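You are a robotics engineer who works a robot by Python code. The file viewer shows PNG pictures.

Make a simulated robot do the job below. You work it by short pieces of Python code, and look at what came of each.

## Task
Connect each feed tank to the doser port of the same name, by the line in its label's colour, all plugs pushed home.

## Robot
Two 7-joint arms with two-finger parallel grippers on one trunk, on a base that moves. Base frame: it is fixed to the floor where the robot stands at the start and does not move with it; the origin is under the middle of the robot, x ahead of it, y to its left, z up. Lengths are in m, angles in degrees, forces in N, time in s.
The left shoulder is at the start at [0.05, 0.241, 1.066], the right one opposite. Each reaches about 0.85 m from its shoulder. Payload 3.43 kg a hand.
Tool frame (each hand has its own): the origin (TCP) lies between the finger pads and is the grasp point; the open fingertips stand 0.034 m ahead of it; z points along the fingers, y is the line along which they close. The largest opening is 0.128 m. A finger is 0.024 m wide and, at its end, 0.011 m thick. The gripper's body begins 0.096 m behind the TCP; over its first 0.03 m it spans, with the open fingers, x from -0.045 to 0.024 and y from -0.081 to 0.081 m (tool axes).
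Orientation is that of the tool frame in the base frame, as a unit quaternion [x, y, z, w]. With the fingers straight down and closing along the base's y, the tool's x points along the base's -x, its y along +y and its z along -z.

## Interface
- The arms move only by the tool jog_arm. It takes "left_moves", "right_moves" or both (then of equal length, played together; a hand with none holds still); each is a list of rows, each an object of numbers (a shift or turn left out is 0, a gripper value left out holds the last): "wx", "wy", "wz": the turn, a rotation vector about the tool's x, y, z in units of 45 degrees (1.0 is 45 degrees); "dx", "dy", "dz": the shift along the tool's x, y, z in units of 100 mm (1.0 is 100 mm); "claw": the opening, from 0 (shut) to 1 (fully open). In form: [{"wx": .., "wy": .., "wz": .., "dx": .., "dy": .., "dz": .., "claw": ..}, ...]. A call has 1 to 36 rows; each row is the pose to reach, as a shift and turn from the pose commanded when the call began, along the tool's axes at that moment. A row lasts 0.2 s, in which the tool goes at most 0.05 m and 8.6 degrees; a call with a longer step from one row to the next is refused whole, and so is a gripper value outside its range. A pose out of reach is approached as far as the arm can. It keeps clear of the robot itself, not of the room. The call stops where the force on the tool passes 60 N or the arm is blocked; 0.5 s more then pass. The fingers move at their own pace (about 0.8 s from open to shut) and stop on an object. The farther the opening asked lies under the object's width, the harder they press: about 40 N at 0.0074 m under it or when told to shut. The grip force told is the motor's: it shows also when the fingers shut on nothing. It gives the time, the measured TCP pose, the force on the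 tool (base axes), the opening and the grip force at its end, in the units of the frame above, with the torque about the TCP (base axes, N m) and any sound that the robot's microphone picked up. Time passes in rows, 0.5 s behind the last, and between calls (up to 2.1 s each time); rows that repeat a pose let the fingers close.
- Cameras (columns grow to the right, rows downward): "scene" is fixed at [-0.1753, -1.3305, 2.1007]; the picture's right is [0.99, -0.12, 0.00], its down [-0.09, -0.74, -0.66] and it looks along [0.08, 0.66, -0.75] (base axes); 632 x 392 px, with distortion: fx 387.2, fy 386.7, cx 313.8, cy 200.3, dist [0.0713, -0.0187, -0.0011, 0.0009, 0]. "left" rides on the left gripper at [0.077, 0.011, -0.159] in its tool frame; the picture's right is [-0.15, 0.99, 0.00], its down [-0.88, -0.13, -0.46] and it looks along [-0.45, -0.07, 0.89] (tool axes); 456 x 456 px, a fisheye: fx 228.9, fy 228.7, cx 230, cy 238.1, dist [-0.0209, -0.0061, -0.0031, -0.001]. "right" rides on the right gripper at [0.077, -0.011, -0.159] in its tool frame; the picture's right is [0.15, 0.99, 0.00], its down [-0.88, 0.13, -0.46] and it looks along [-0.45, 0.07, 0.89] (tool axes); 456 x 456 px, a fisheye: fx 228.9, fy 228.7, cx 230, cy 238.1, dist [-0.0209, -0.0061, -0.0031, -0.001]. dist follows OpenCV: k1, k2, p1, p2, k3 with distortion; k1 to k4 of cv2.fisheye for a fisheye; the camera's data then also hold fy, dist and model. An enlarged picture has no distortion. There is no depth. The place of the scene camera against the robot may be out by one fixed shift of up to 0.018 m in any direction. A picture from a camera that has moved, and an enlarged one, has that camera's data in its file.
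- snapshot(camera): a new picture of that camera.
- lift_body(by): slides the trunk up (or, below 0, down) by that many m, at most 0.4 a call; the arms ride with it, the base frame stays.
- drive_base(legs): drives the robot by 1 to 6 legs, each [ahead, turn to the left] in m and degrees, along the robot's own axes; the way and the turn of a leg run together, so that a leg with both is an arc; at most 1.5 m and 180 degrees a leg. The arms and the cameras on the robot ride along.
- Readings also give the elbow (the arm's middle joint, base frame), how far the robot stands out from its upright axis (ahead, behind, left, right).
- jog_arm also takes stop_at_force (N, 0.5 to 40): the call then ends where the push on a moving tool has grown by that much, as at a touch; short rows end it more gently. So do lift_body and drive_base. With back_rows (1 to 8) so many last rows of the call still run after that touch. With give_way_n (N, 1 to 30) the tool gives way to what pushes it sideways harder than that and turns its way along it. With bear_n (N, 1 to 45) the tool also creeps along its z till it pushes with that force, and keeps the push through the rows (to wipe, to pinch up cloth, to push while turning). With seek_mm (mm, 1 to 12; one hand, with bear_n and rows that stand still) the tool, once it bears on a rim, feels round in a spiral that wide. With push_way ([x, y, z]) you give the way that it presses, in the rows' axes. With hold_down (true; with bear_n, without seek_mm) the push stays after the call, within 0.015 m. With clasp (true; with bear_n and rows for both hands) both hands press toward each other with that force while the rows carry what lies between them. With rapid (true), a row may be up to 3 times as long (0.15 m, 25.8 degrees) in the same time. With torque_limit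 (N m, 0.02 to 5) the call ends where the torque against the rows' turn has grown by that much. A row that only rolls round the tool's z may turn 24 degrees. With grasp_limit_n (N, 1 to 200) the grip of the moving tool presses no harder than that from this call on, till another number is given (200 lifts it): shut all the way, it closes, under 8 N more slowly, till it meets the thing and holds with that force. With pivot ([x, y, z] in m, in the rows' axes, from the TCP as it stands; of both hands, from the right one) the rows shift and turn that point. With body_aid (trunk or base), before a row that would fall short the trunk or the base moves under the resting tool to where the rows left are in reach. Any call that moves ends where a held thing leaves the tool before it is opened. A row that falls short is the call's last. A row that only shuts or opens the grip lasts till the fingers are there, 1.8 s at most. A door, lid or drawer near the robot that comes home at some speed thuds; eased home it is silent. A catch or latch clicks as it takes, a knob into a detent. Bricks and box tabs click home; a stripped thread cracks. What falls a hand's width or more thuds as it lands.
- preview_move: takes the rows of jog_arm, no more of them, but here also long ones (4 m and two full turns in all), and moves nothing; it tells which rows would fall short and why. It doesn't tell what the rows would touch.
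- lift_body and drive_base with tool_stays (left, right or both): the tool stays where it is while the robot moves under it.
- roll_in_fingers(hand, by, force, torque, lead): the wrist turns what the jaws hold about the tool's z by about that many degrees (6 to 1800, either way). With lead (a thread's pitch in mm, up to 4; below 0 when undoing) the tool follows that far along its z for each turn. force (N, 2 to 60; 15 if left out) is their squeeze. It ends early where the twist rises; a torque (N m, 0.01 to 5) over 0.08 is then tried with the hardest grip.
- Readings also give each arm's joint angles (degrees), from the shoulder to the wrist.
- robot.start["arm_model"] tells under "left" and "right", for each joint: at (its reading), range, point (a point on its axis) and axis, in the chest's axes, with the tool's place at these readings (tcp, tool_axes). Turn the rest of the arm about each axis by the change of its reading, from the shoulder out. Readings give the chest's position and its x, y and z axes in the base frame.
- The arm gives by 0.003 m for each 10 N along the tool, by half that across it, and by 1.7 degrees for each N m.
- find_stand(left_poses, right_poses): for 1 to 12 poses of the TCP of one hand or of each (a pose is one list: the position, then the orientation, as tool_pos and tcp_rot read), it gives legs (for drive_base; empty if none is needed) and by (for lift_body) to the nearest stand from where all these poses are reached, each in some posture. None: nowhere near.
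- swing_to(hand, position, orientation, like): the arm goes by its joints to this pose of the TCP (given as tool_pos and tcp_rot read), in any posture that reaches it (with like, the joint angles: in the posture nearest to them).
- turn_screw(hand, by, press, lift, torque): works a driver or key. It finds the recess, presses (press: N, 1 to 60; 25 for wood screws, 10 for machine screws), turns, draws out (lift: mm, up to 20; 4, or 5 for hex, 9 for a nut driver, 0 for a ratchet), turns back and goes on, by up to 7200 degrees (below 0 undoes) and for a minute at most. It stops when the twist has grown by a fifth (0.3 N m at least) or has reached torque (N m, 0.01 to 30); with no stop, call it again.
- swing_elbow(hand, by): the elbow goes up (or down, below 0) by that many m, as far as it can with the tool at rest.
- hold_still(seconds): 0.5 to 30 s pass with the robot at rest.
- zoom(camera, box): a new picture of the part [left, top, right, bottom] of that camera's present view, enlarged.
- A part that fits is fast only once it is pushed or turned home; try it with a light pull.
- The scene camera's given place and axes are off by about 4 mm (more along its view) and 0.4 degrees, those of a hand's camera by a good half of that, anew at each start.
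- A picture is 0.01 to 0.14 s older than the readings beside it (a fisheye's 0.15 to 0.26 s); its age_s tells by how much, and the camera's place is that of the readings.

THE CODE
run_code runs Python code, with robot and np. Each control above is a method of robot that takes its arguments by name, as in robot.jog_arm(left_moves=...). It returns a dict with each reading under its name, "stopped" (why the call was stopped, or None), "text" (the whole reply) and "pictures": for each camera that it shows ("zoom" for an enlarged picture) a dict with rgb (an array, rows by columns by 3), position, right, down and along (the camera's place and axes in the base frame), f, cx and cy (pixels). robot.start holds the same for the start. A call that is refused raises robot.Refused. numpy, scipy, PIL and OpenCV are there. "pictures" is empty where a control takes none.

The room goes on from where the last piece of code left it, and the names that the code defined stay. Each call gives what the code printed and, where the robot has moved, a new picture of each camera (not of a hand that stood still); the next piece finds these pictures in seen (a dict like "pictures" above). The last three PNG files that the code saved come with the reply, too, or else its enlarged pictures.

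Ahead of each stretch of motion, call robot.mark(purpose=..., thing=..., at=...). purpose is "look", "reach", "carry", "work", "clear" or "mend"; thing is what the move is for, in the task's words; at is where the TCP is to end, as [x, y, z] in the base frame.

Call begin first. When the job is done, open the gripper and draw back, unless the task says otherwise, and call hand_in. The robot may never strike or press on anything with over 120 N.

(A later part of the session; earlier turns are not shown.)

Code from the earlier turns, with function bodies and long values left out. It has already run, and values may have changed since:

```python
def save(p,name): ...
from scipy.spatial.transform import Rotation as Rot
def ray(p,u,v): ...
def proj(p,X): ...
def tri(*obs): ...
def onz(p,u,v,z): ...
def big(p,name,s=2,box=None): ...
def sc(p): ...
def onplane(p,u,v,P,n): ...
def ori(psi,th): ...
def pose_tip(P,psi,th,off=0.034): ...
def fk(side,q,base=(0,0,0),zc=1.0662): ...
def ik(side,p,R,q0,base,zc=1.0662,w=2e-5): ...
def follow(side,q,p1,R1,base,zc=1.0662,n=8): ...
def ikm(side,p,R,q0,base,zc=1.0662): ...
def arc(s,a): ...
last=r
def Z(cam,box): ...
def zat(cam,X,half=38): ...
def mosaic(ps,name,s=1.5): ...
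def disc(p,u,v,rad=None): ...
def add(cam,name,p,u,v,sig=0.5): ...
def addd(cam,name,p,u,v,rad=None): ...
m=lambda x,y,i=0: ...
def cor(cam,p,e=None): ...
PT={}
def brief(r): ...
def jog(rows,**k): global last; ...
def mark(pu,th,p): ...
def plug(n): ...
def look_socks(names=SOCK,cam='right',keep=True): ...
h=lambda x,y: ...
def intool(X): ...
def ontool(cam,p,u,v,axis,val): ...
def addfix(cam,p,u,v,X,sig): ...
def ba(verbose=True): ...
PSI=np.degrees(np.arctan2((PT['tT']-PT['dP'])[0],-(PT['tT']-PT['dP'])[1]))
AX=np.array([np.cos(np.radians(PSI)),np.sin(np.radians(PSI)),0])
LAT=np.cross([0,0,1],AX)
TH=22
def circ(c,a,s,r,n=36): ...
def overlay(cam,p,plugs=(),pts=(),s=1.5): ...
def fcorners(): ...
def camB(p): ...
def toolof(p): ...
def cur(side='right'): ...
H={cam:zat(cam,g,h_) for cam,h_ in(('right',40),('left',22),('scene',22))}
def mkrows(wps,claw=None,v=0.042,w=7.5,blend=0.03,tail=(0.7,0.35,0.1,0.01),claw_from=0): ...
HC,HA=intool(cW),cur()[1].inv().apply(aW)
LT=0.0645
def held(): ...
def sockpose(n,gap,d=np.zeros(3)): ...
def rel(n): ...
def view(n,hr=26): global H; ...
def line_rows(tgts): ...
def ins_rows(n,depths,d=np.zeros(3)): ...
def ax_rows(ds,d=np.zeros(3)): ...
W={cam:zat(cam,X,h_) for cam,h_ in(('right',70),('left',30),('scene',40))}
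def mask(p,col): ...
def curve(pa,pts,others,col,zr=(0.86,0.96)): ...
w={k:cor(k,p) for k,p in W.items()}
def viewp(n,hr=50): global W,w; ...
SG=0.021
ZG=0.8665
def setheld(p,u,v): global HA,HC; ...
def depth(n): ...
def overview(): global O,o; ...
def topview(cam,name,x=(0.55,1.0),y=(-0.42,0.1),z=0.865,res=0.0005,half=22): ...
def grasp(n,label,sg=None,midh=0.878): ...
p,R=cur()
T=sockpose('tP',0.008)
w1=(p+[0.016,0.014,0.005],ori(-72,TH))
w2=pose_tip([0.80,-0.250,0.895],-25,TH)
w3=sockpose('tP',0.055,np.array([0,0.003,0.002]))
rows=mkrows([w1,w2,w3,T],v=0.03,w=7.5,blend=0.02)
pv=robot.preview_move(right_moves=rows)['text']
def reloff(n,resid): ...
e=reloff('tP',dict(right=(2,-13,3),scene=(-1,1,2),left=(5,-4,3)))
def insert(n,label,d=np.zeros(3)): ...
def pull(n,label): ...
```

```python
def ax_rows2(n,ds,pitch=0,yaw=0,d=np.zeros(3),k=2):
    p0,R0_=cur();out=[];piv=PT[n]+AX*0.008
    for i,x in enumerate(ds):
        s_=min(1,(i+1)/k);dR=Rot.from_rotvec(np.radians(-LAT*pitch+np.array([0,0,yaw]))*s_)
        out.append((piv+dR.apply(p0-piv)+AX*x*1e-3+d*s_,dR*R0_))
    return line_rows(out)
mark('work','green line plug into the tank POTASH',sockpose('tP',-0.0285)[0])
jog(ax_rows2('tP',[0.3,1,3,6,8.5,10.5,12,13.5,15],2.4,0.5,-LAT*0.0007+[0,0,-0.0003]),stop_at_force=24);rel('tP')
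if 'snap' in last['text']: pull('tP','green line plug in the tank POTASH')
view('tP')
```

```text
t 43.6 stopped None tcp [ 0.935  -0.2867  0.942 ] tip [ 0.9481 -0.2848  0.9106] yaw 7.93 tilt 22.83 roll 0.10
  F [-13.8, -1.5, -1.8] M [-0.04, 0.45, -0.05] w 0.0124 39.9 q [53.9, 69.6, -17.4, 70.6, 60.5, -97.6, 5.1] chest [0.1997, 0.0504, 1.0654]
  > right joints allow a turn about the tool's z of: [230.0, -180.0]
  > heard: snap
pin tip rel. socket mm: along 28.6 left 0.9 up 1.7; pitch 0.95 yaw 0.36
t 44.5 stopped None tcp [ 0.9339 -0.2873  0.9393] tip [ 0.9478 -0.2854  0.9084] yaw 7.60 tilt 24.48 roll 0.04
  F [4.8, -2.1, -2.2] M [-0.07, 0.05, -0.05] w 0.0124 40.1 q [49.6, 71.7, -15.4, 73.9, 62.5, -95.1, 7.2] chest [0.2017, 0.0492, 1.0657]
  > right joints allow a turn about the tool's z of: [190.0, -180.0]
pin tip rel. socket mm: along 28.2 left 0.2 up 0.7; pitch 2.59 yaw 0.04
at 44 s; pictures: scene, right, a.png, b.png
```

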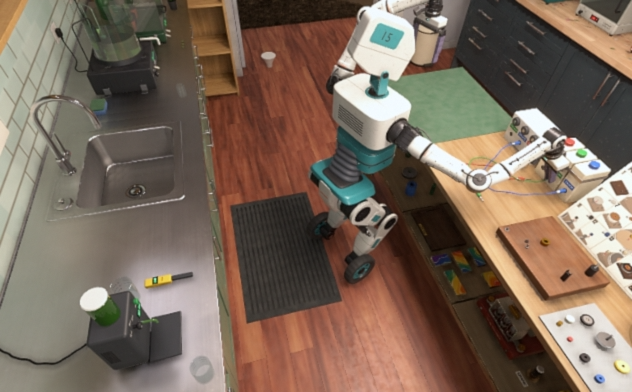

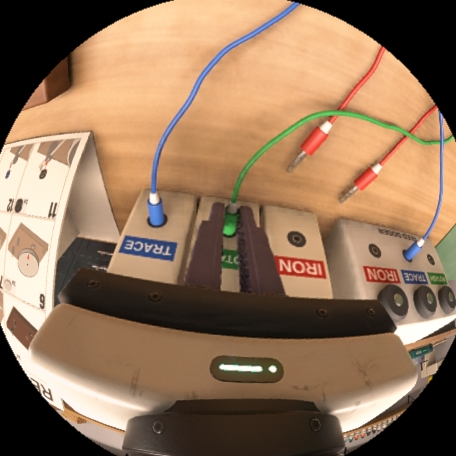

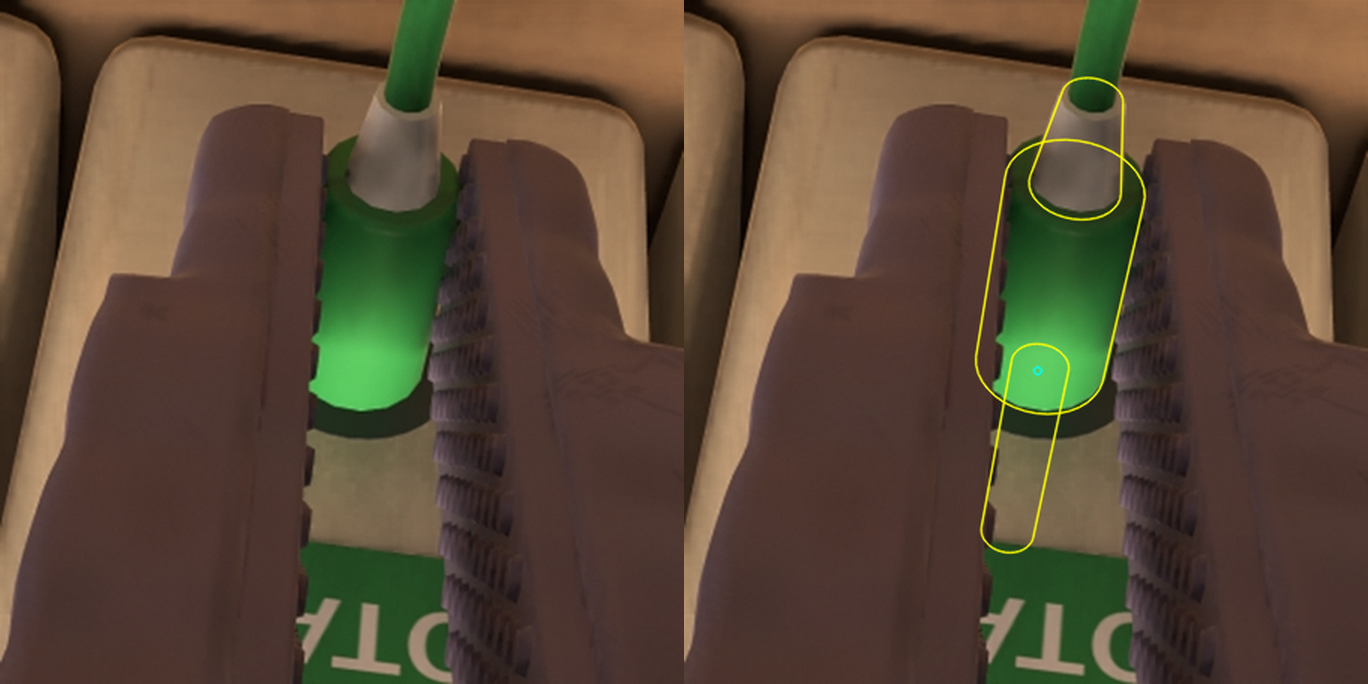

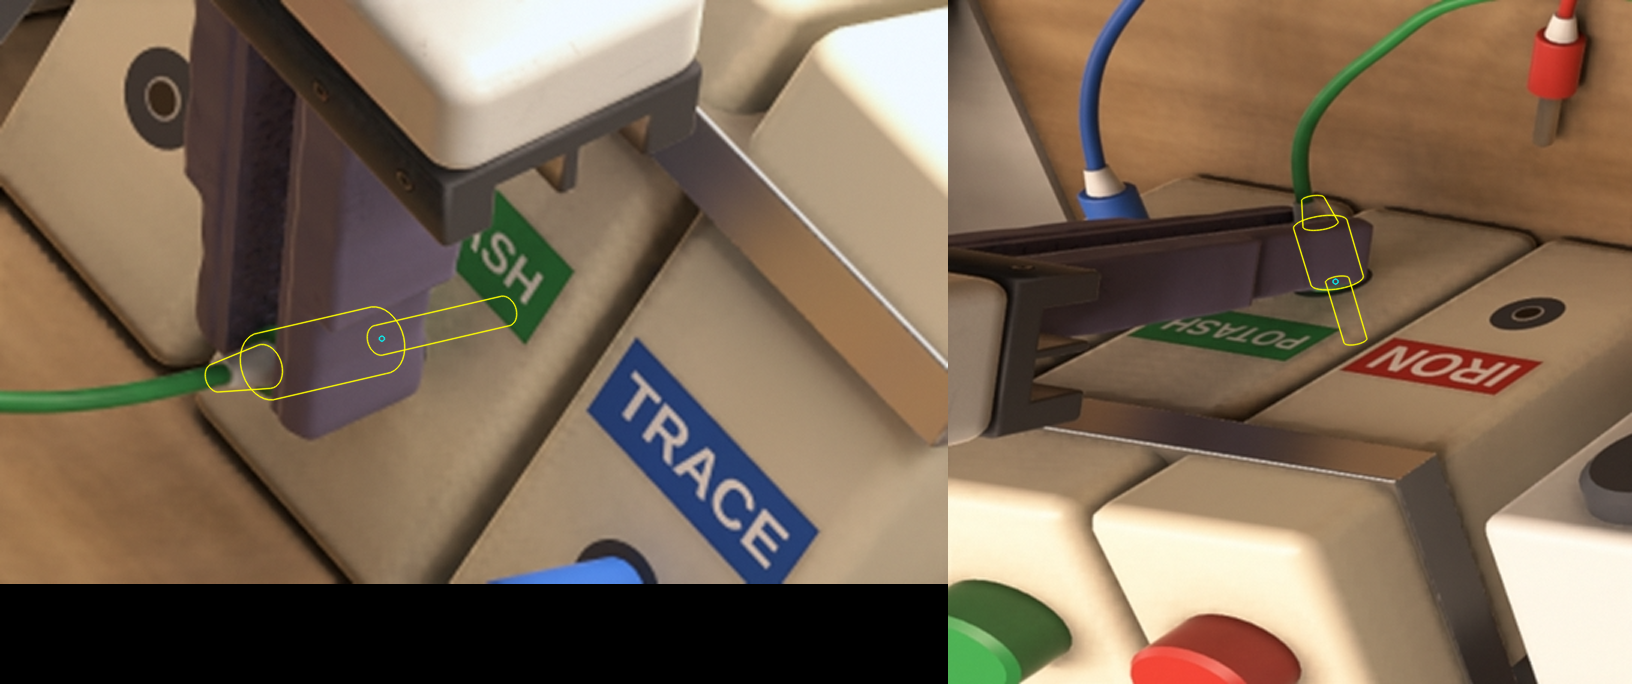

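```python
def goto_plug(n,label,prev,along=0.012,zh=0.899,up=0.035):
    c,a,psi=plug(n);p,R=cur()
    hv=c+a*along;hv[2]=zh;hov=pose_tip(hv,psi,TH)
    w1=(p-AX*0.02+[0,0,0.03],R);dirn=(p-hov[0])*[1,1,0];dirn/=np.linalg.norm(dirn)
    w2=pose_tip(hv+dirn*0.012+[0,0,up],psi+0.1*(PSI-psi),TH)
    rows=mkrows([w1,w2,hov],v=0.04,w=8,blend=0.02)
    pv=robot.preview_move(right_moves=rows)['text'];print(len(rows),pv);assert 'every' in pv
    mark('clear',prev,p);jog([{'claw':0.19}])
    mark('reach',label,hov[0]);jog(mkrows([w1,w2,hov],v=0.04,w=8,blend=0.02));viewp(n)
print(plug('r2'))
goto_plug('r2','red line, plug for the tank','green line plug in the tank POTASH',along=0.016)
```

```text
(array([ 0.8458, -0.2272,  0.8667]), array([ 0.9809, -0.1946,  0.    ]), np.float64(-11.222465858224457))
8 every row is in reach
t 45.6 stopped None tcp [ 0.9334 -0.2872  0.941 ] tip [ 0.9473 -0.2854  0.91  ] yaw 7.62 tilt 24.42 roll -0.06
  F [0.4, -0.5, 0.1] M [-0.01, -0.02, 0.01] w 0.0244 0.1 q [50.0, 71.5, -15.5, 73.8, 62.4, -95.5, 7.1] chest [0.2018, 0.0494, 1.0658]
  > right_mean force: [0.99, 0.01, -0.76]
  > right joints allow a turn about the tool's z of: [190.0, -180.0]
t 47.4 stopped None tcp [ 0.8466 -0.2279  0.931 ] tip [ 0.859  -0.2303  0.8995] yaw -11.01 tilt 21.73 roll 0.08
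  F [0.7, -0.3, 0.4] M [-0.01, 0.0, 0.0] w 0.0244 0.2 q [37.0, 80.9, -15.5, 101.7, 69.1, -99.2, 49.2] chest [0.2017, 0.0495, 1.0663]
  > right joints allow a turn about the tool's z of: [130.0, -220.0]
at 47 s; pictures: scene, right, a.png, b.png
```

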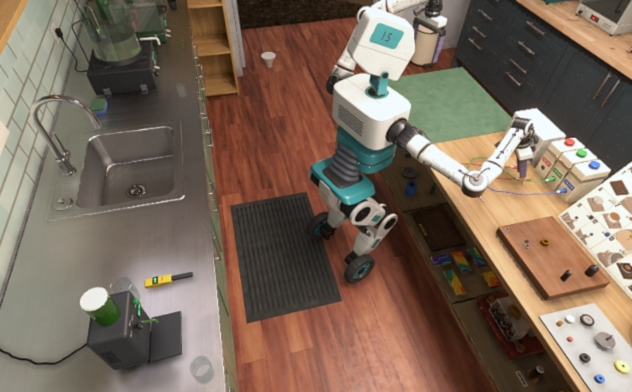

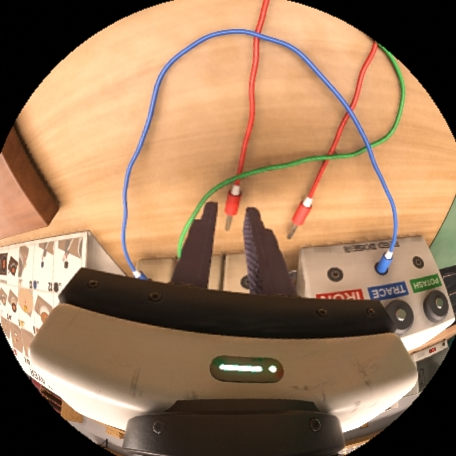

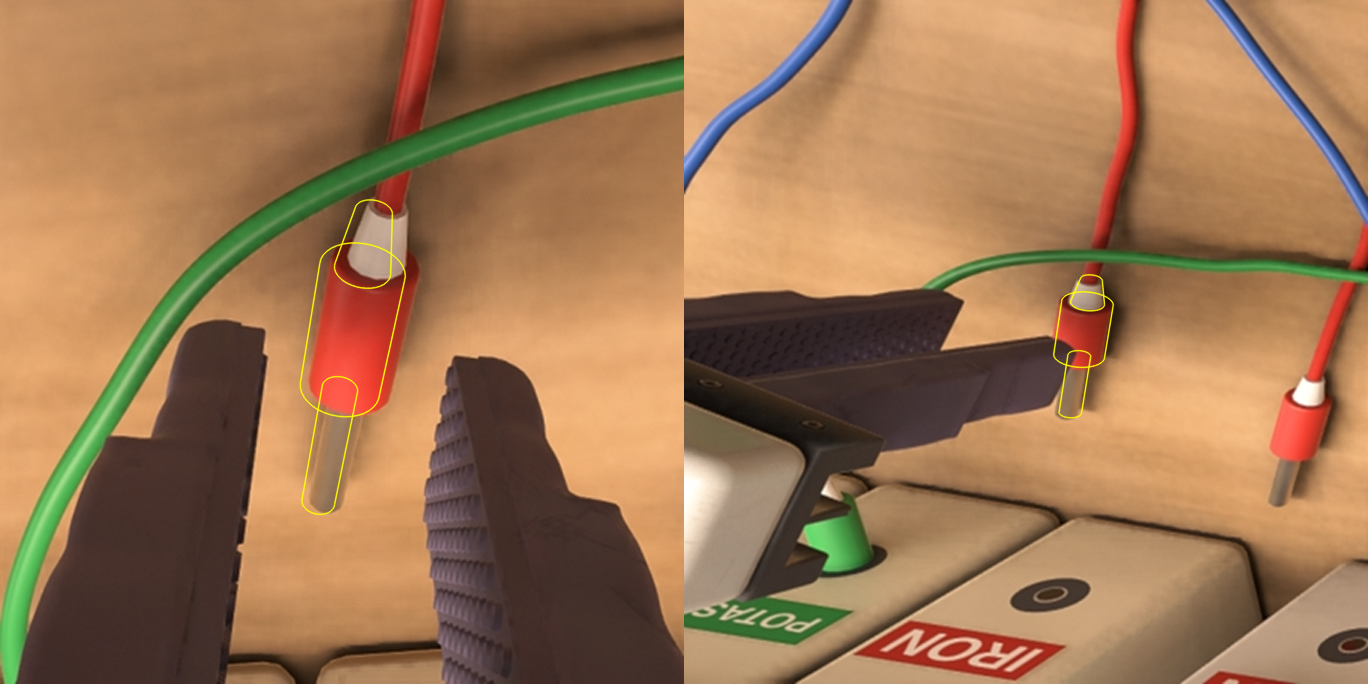

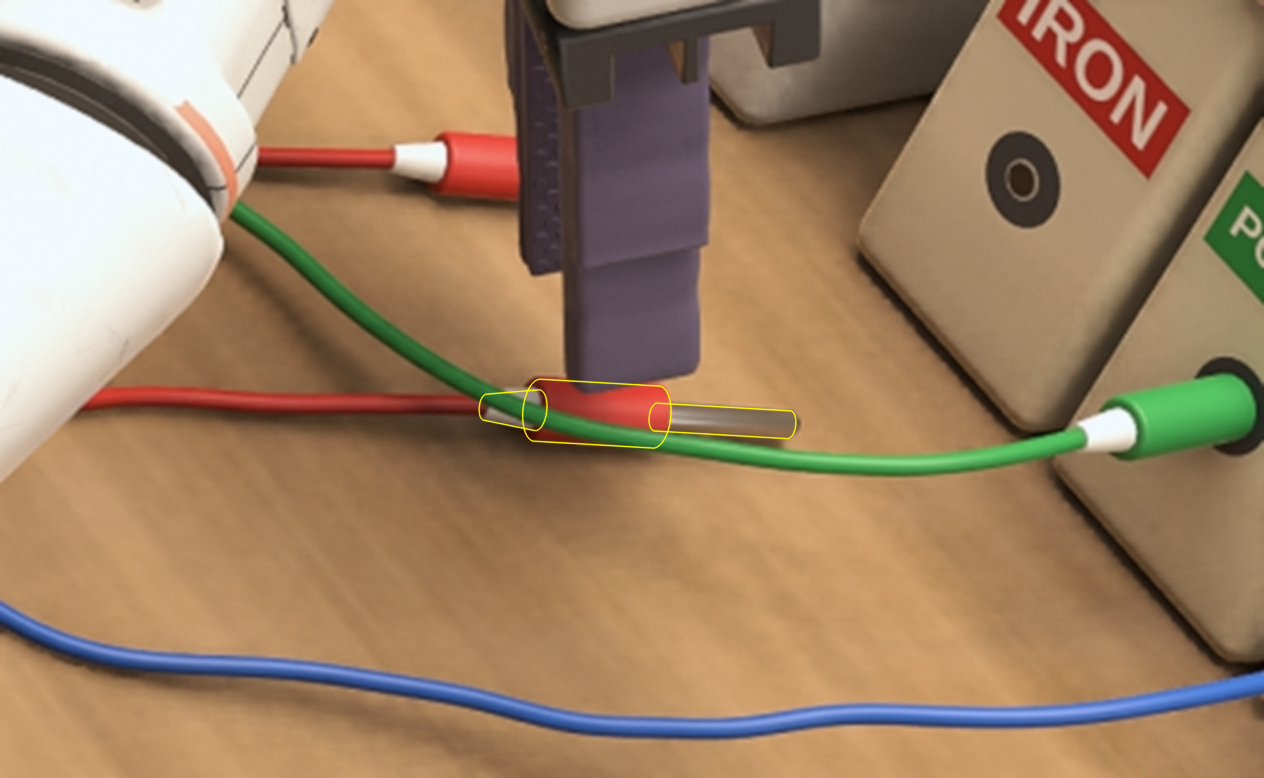

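```python
C=tri((w['right'],*m(391,209)),(w['left'],*m(1091,280,1)),(w['scene'],*h(490,407)));Tt=tri((w['right'],*m(326,503)),(w['left'],*m(1069,414,1)),(w['scene'],*h(793,424)));print(C,Tt)
PT['r2c']=C[0];PT['r2t']=Tt[0];print(plug('r2'))
def grasp(n,label,mida=None,midh=0.878):
    c,a,psi=plug(n);g=c+a*SG;g[2]=ZG;G=pose_tip(g,psi,TH);wp=[G]
    if mida is not None:
        mid=c+a*mida;mid[2]=midh;wp=[pose_tip(mid,psi,TH),G]
    mark('reach',label,G[0])
    jog(mkrows(wp,v=0.02,blend=0.012,tail=(0.7,0.35,0.1)));print(g)
    assert np.linalg.norm(last['right_force'])<4
    jog([{'claw':0.0}]);viewp(n,40)
grasp('r2','red line, plug for the tank')
```

```text
(array([ 0.8464, -0.2263,  0.8664]), [0.0017554782334207116, 0.001030754531453657, 0.0011083595584888927]) (array([ 0.9094, -0.2392,  0.8667]), [0.0010157283251234358, 0.0007063815380939778, 0.0004936315748451162])
(array([ 0.8464, -0.2263,  0.8664]), array([ 0.9796, -0.201 ,  0.    ]), np.float64(-11.596678877813787))
t 48.7 stopped None tcp [ 0.8564 -0.229   0.8978] tip [ 0.869  -0.2316  0.8663] yaw -11.50 tilt 22.16 roll -0.06
  F [-0.6, -0.2, 0.1] M [0.03, 0.01, 0.01] w 0.0244 0.1 q [31.3, 81.8, -16.4, 101.3, 68.1, -92.4, 50.7] chest [0.2017, 0.0495, 1.0663]
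  > right joints allow a turn about the tool's z of: [130.0, -220.0]
[ 0.867  -0.2305  0.8665]
t 49.5 stopped None tcp [ 0.8564 -0.229   0.8976] tip [ 0.8689 -0.2315  0.8661] yaw -11.49 tilt 22.15 roll -0.06
  F [-0.2, 0.1, 0.2] M [-0.01, 0.01, 0.03] w 0.0122 40.1 q [31.3, 81.8, -16.4, 101.3, 68.1, -92.4, 50.7] chest [0.2017, 0.0495, 1.0663]
  > right_mean force: [-0.25, 0.07, 0.0]
  > right joints allow a turn about the tool's z of: [130.0, -220.0]
at 50 s; pictures: scene, right, a.png, b.png
```

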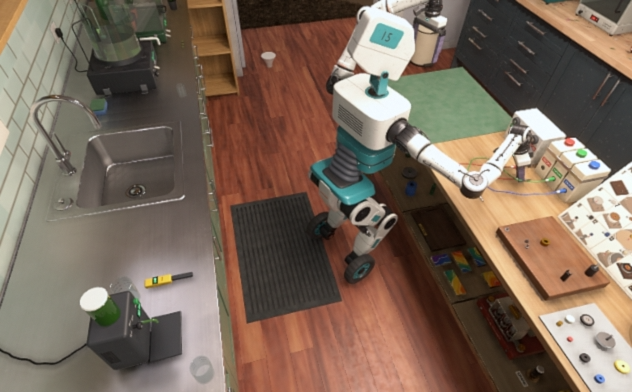

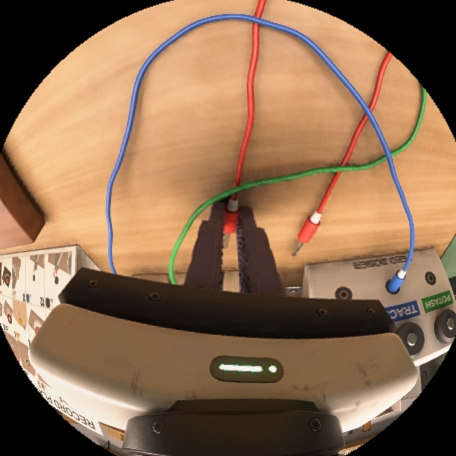

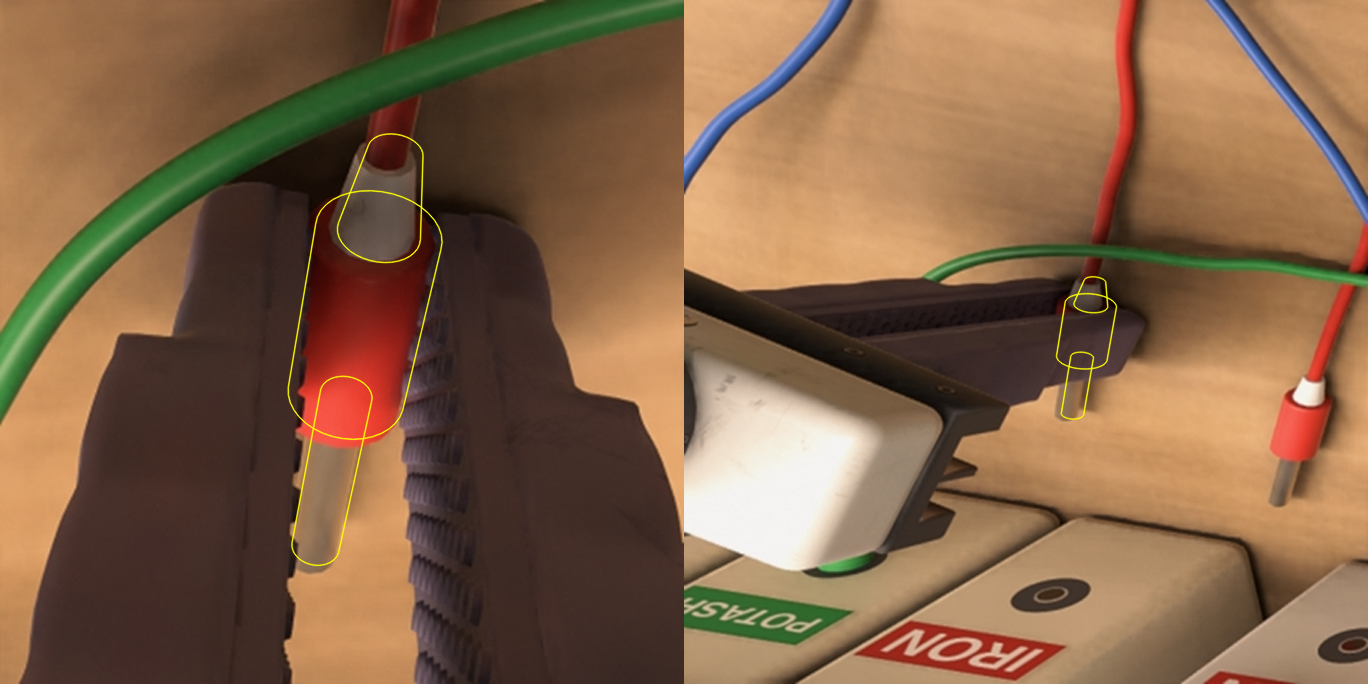

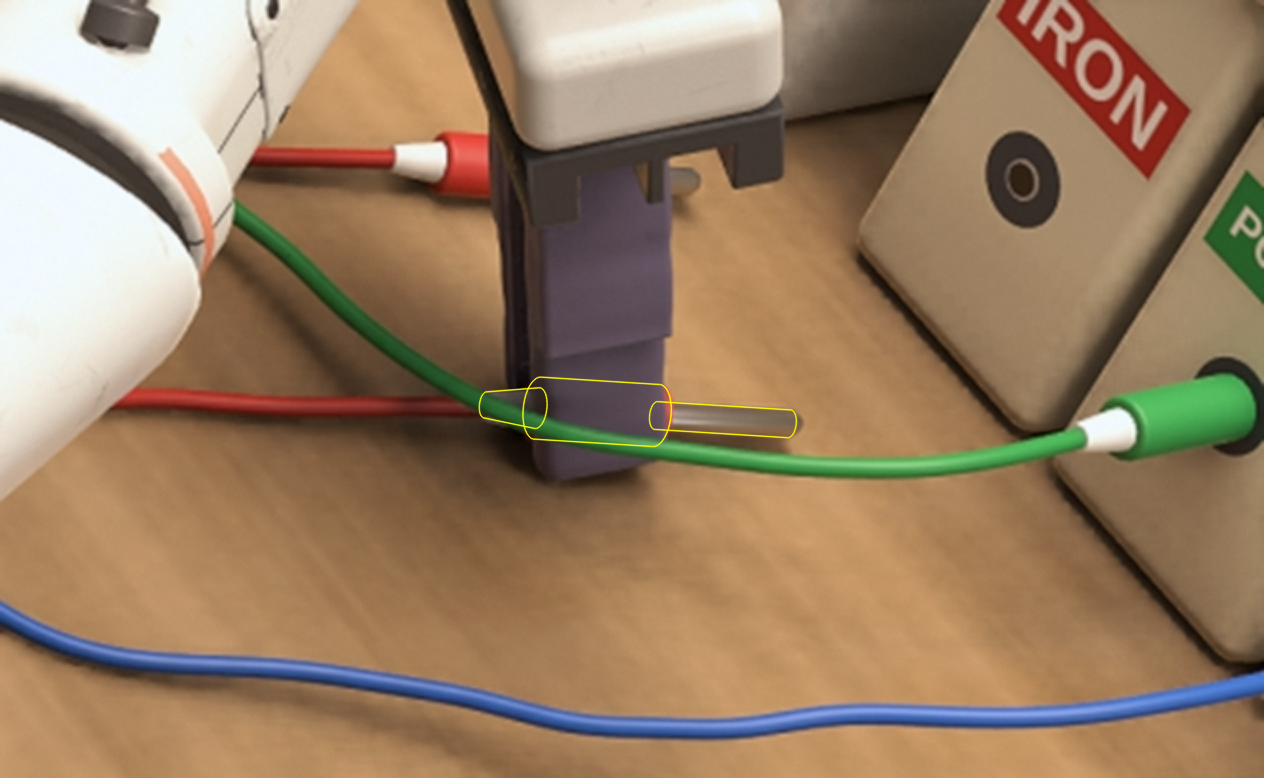

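```python
setheld(W['right'],*m(386,156));print('finger front at',(np.array([-0.012,0,0.034])-HC)@HA)
def sockpose(n,gap,d=np.zeros(3),pre=0.8):
    th=np.degrees(np.arctan2(HA[2],-HA[0]));R=ori(PSI,th+pre)
    return PT[n]+d-AX*gap-R.apply(HC+HA*LT),R
p,R=cur();T=sockpose('tI',0.008)
w1=(p+[0.008,0.002,0.025],ori(-4,TH))
rows=mkrows([w1,sockpose('tI',0.018),T],v=0.025,w=7,blend=0.015)
pv=robot.preview_move(right_moves=rows)['text'];print(len(rows),pv);assert 'every' in pv
mark('carry','red line plug to the tank IRON',T[0]);jog(rows);rel('tI');view('tI')
```

```text
[ 0.0208 -0.0002  0.0245] [-0.9262 -0.      0.3771]
finger front at 0.0339763567497124
7 every row is in reach
t 51.2 stopped None tcp [ 0.8913 -0.2233  0.939 ] tip [ 0.9044 -0.2215  0.9076] yaw 7.49 tilt 22.82 roll 0.13
  F [-1.0, 0.1, -0.5] M [0.0, 0.01, 0.02] w 0.0122 40.3 q [45.8, 73.9, -17.5, 89.8, 67.3, -97.7, 22.6] chest [0.2017, 0.0495, 1.0663]
  > right joints allow a turn about the tool's z of: [160.0, -190.0]
pin tip rel. socket mm: along -9.8 left -0.5 up -0.9; pitch 0.67 yaw -0.08
at 51 s; pictures: scene, right, a.png, b.png
```

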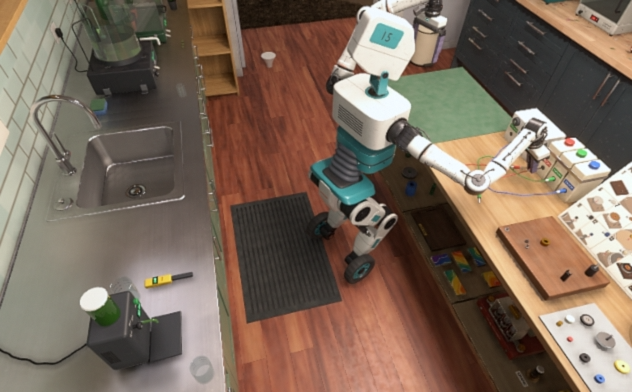

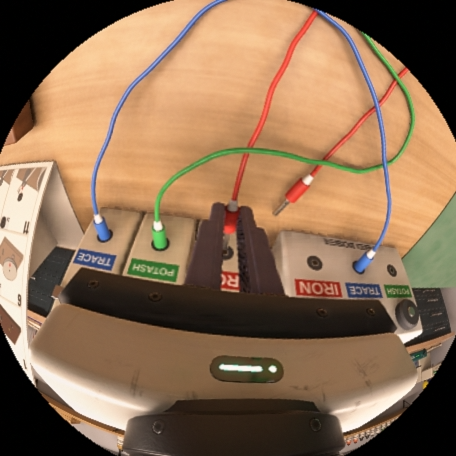

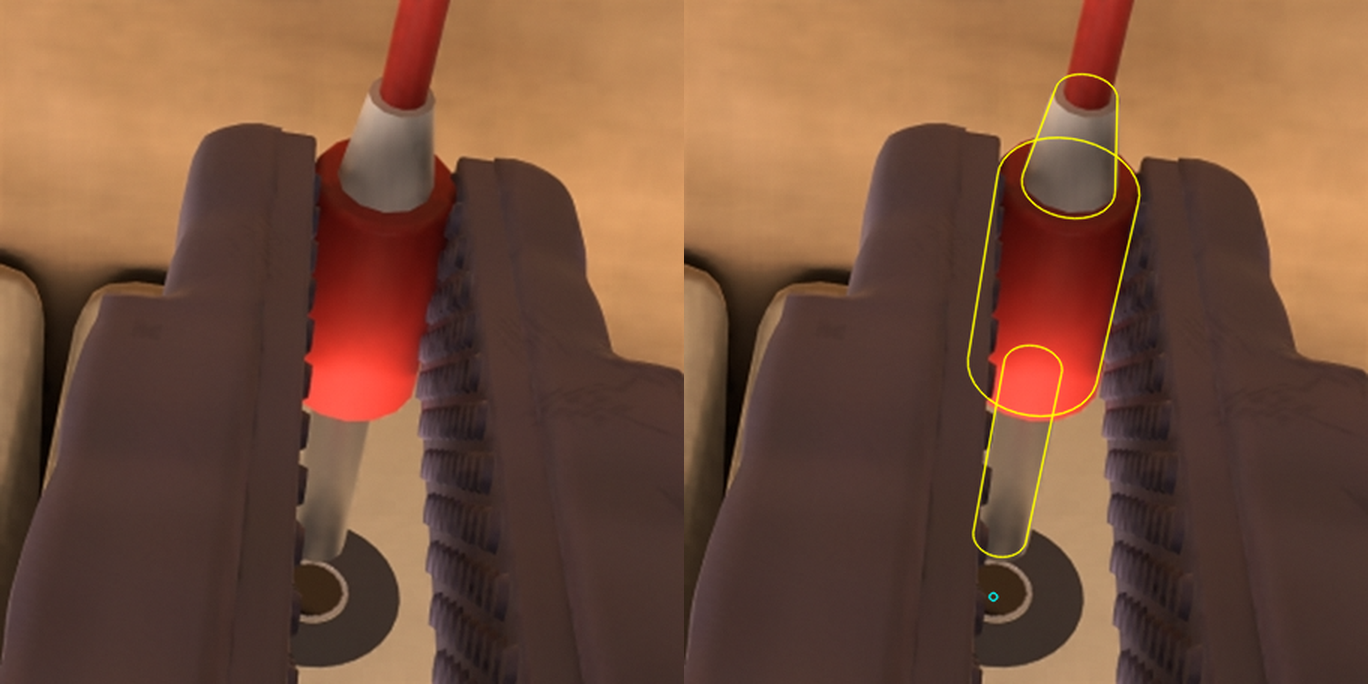

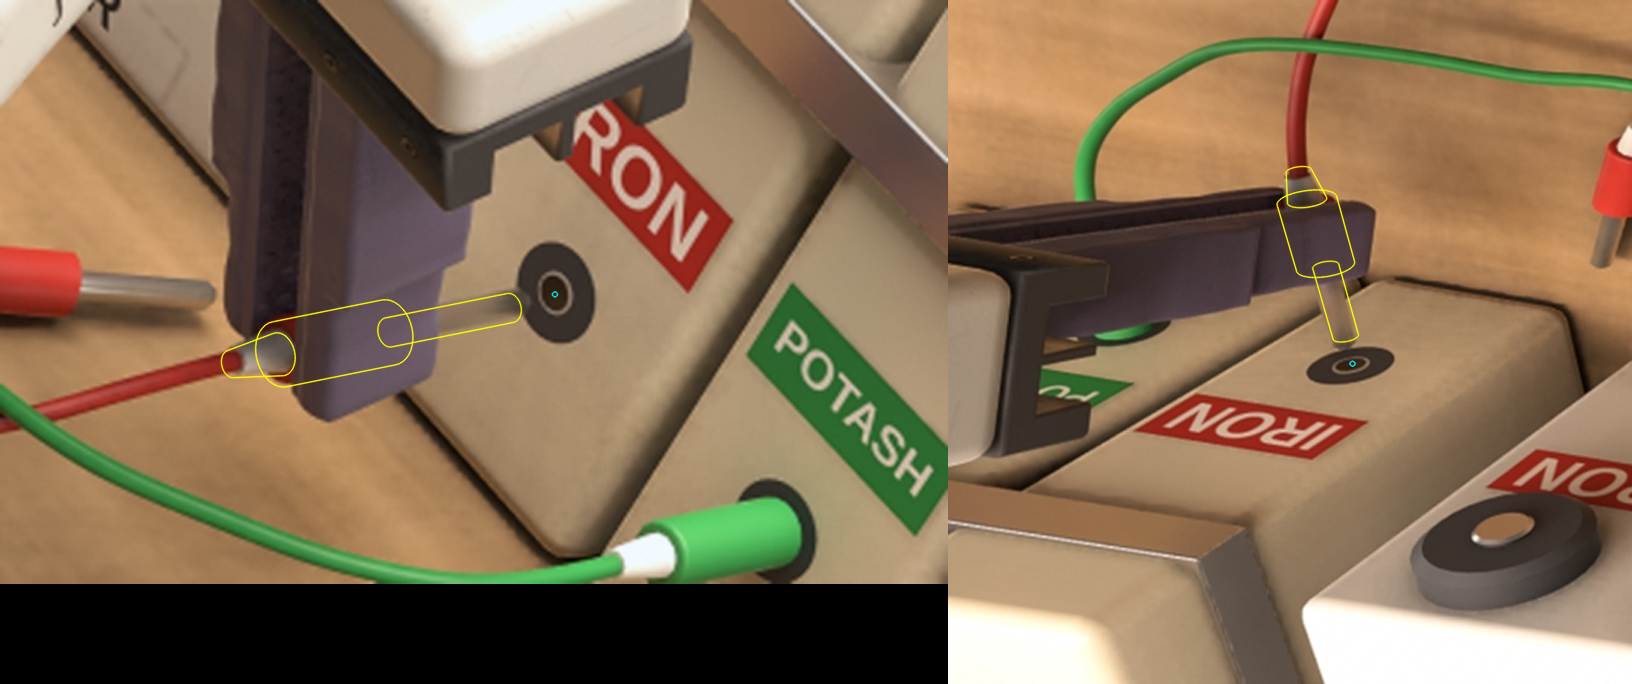

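```python
e=reloff('tI',dict(right=(-6,9,3),scene=(6,-4,2),left=(1,6,3)))
def insert(n,label,d=np.zeros(3)):
    mark('work',label,sockpose(n,-0.0285)[0])
    jog(ins_rows(n,[-0.005,-0.0025,0,0.002,0.005,0.009,0.012],d),stop_at_force=6);rel(n)
    if last['stopped'] or depth(n)-d@AX*1e3<8: print('NOT IN');return False
    F=np.array(last['right_force']);fl=F-AX*(F@AX);give=fl*0.0003 if np.linalg.norm(fl)>1.2 else np.zeros(3)
    jog(ax_rows2(n,[4,8,12,15,17,19,21,22.5],0.3,0,give),stop_at_force=22);rel(n)
    if 'snap' not in last['text']: print('NO SNAP');return False
    return pull(n,label)
ok=insert('tI','red line plug into the tank IRON',-e);view('tI');topview('left','c.png')
```

```text
extra tip offset mm (along,left,up) [ 1.06 -0.2   0.65] sd [0.52 0.28 0.45]
t 53.3 stopped None tcp [ 0.9119 -0.2201  0.9399] tip [ 0.9248 -0.2185  0.9085] yaw 7.27 tilt 22.52 roll -0.05
  F [-4.4, -1.2, -0.7] M [-0.03, 0.11, -0.02] w 0.0122 40.3 q [52.0, 69.1, -20.5, 84.1, 62.7, -99.7, 19.4] chest [0.2013, 0.0493, 1.0663]
  > right joints allow a turn about the tool's z of: [160.0, -190.0]
pin tip rel. socket mm: along 10.8 left -0.4 up -0.2; pitch 0.37 yaw -0.29
t 55.3 stopped None tcp [ 0.9292 -0.2164  0.9398] tip [ 0.9418 -0.2147  0.9083] yaw 7.52 tilt 22.06 roll 0.11
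  F [-14.1, -2.0, -0.4] M [-0.06, 0.44, -0.01] w 0.0122 40.4 q [57.3, 65.1, -22.9, 77.7, 59.2, -100.4, 15.9] chest [0.1994, 0.05, 1.0659]
  > right joints allow a turn about the tool's z of: [170.0, -190.0]
  > heard: snap
pin tip rel. socket mm: along 28.2 left 1.2 up -0.8; pitch -0.10 yaw -0.05
t 56.0 stopped None tcp [ 0.9279 -0.2176  0.9393] tip [ 0.9413 -0.2158  0.9081] yaw 7.28 tilt 23.49 roll 0.13
  F [3.7, -0.7, -0.3] M [-0.02, -0.11, -0.06] w 0.0122 39.7 q [54.9, 66.6, -21.7, 80.4, 60.1, -98.9, 17.4] chest [0.2012, 0.0507, 1.0666]
  > right joints allow a turn about the tool's z of: [170.0, -190.0]
pin tip rel. socket mm: along 27.5 left 0.1 up 0.1; pitch 1.34 yaw -0.28
at 56 s; pictures: scene, right, a.png, b.png, c.png
```

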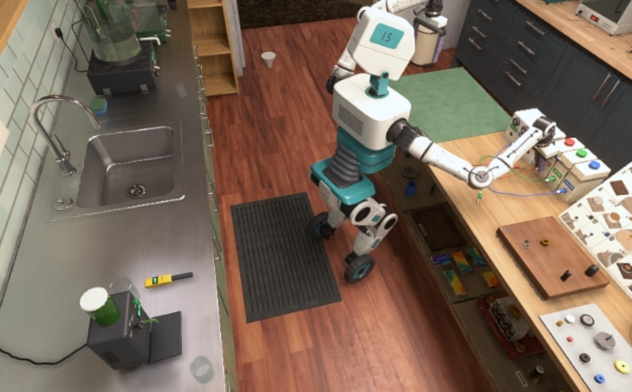

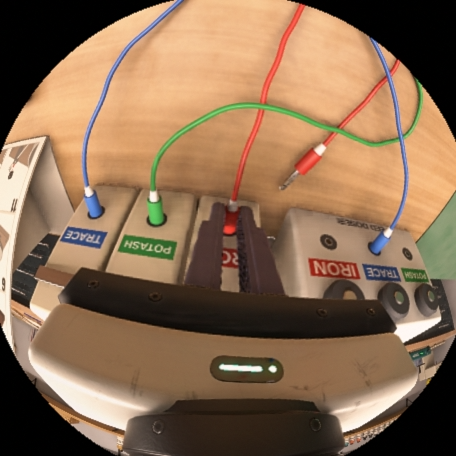

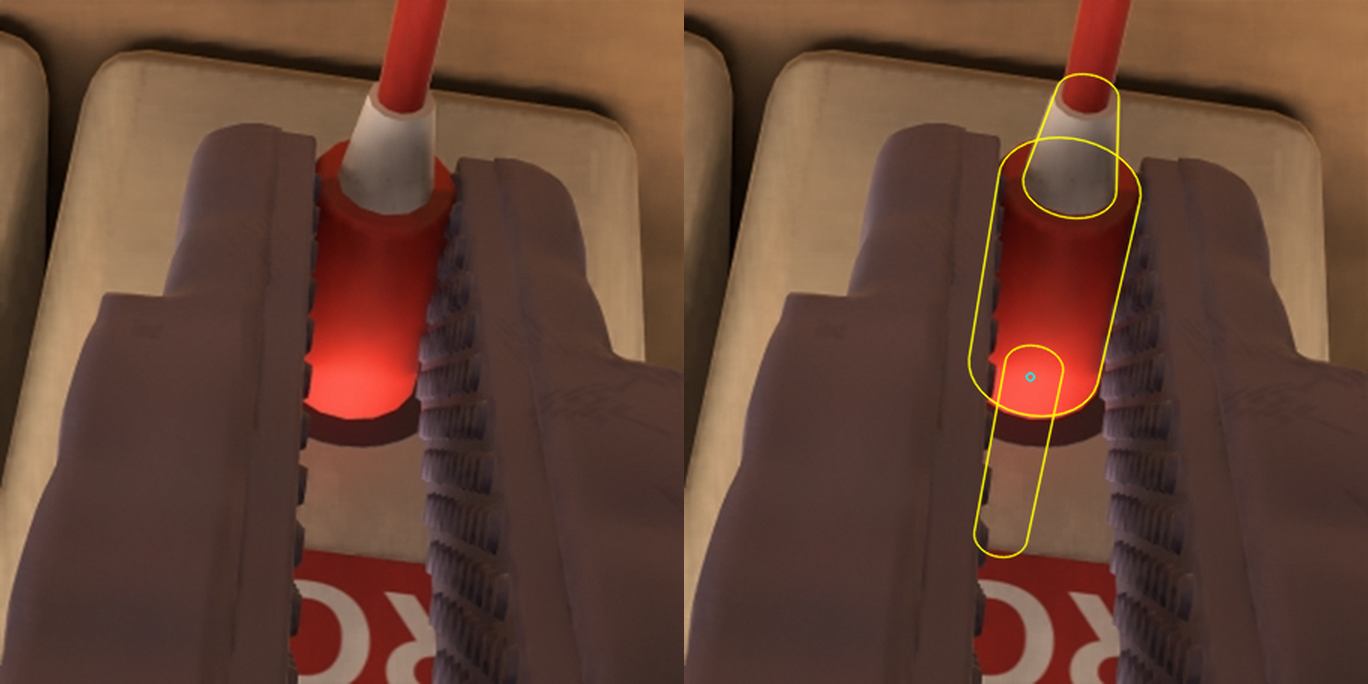

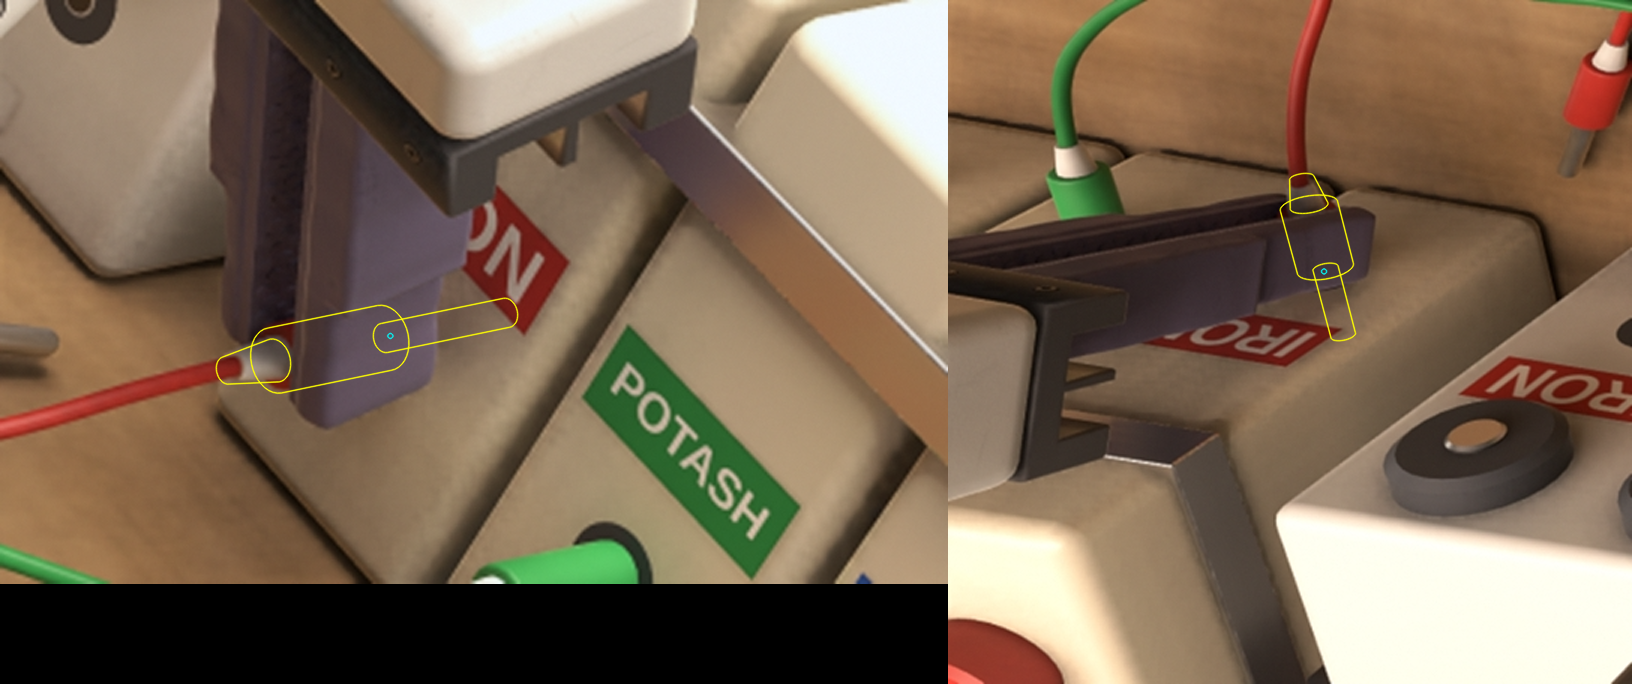

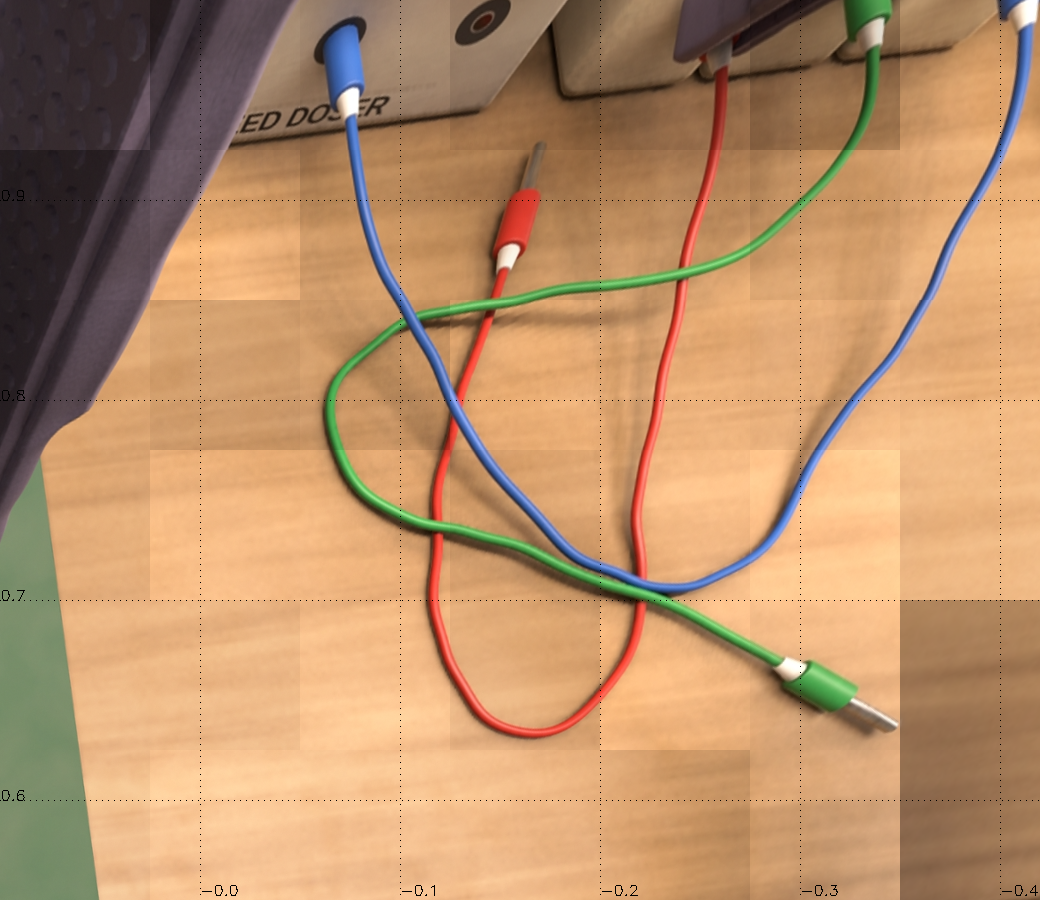

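```python
viewp('r1',35)
```

```text
at 56 s; pictures: a.png, b.png
```

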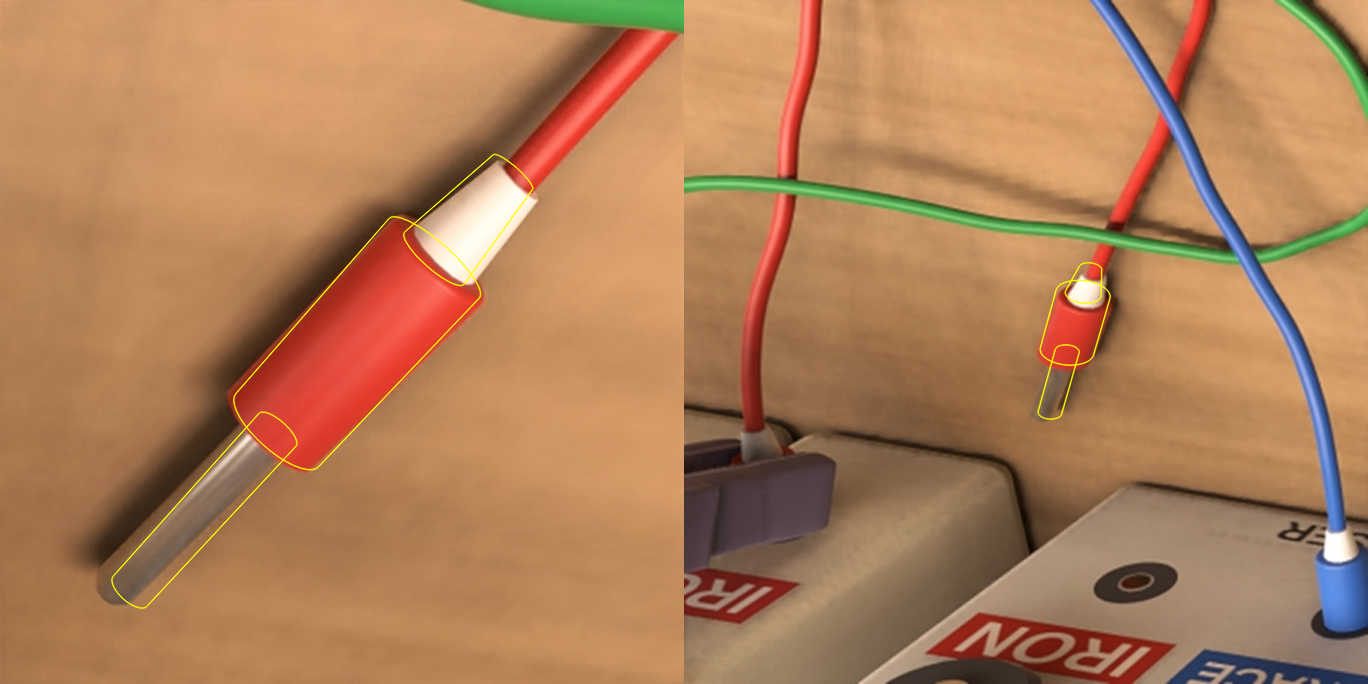

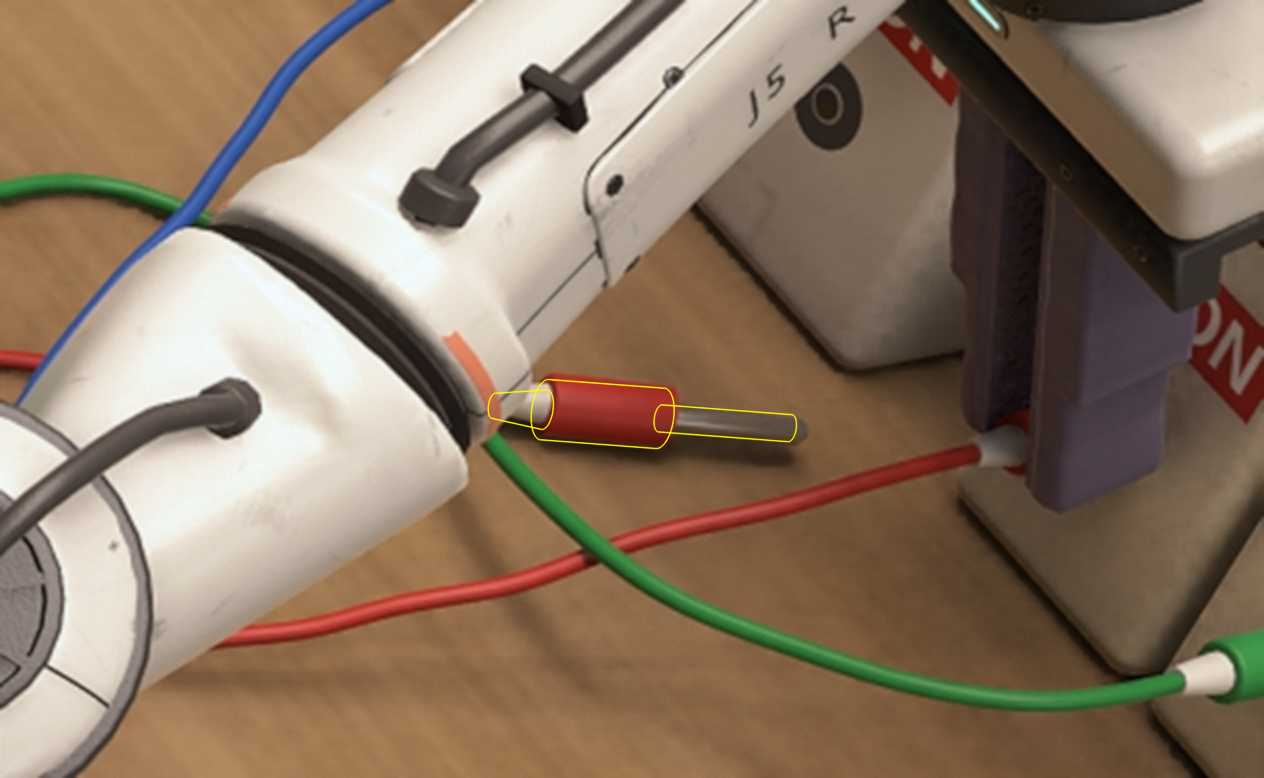

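```python
C=onz(w['right'],*m(519,180),0.8667);Tt=tri((w['right'],*m(113,592)),(w['left'],*m(1045,417,1)),(w['scene'],*h(800,429)));print(C,onz(w['left'],*m(1093,275,1),0.8667),Tt)
PT['r1c']=C+[0.0005,0,0];PT['r1t']=Tt[0];print(plug('r1'))
goto_plug('r1','red line, plug for the doser','red line plug in the tank IRON',along=0.016)
```

```text
[ 0.8612 -0.1504  0.8667] [ 0.8628 -0.1507  0.8667] (array([ 0.9246, -0.1672,  0.8668]), [0.0008229208168258478, 0.0005420266833093399, 0.00036045040855147206])
(array([ 0.8617, -0.1504,  0.8667]), array([ 0.9662, -0.258 ,  0.    ]), np.float64(-14.948880146244809))
8 every row is in reach
t 57.2 stopped None tcp [ 0.9271 -0.2171  0.9397] tip [ 0.9405 -0.2153  0.9085] yaw 7.27 tilt 23.43 roll 0.16
  F [-0.3, -0.5, 0.0] M [-0.02, 0.02, 0.0] w 0.024 0.1 q [54.9, 66.6, -21.7, 80.4, 60.1, -98.9, 17.4] chest [0.2008, 0.0497, 1.0655]
  > right_mean force: [0.55, 0.03, -0.6]
  > right joints allow a turn about the tool's z of: [170.0, -190.0]
t 59.1 stopped None tcp [ 0.8632 -0.1509  0.9292] tip [ 0.8754 -0.1542  0.8976] yaw -14.56 tilt 21.82 roll -0.27
  F [0.3, -1.2, -0.4] M [-0.03, 0.01, -0.02] w 0.024 0.1 q [60.1, 66.7, -36.0, 98.8, 60.4, -107.4, 58.9] chest [0.2008, 0.0497, 1.066]
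  > right joints allow a turn about the tool's z of: [110.0, -230.0]
at 59 s; pictures: scene, right, a.png, b.png
```

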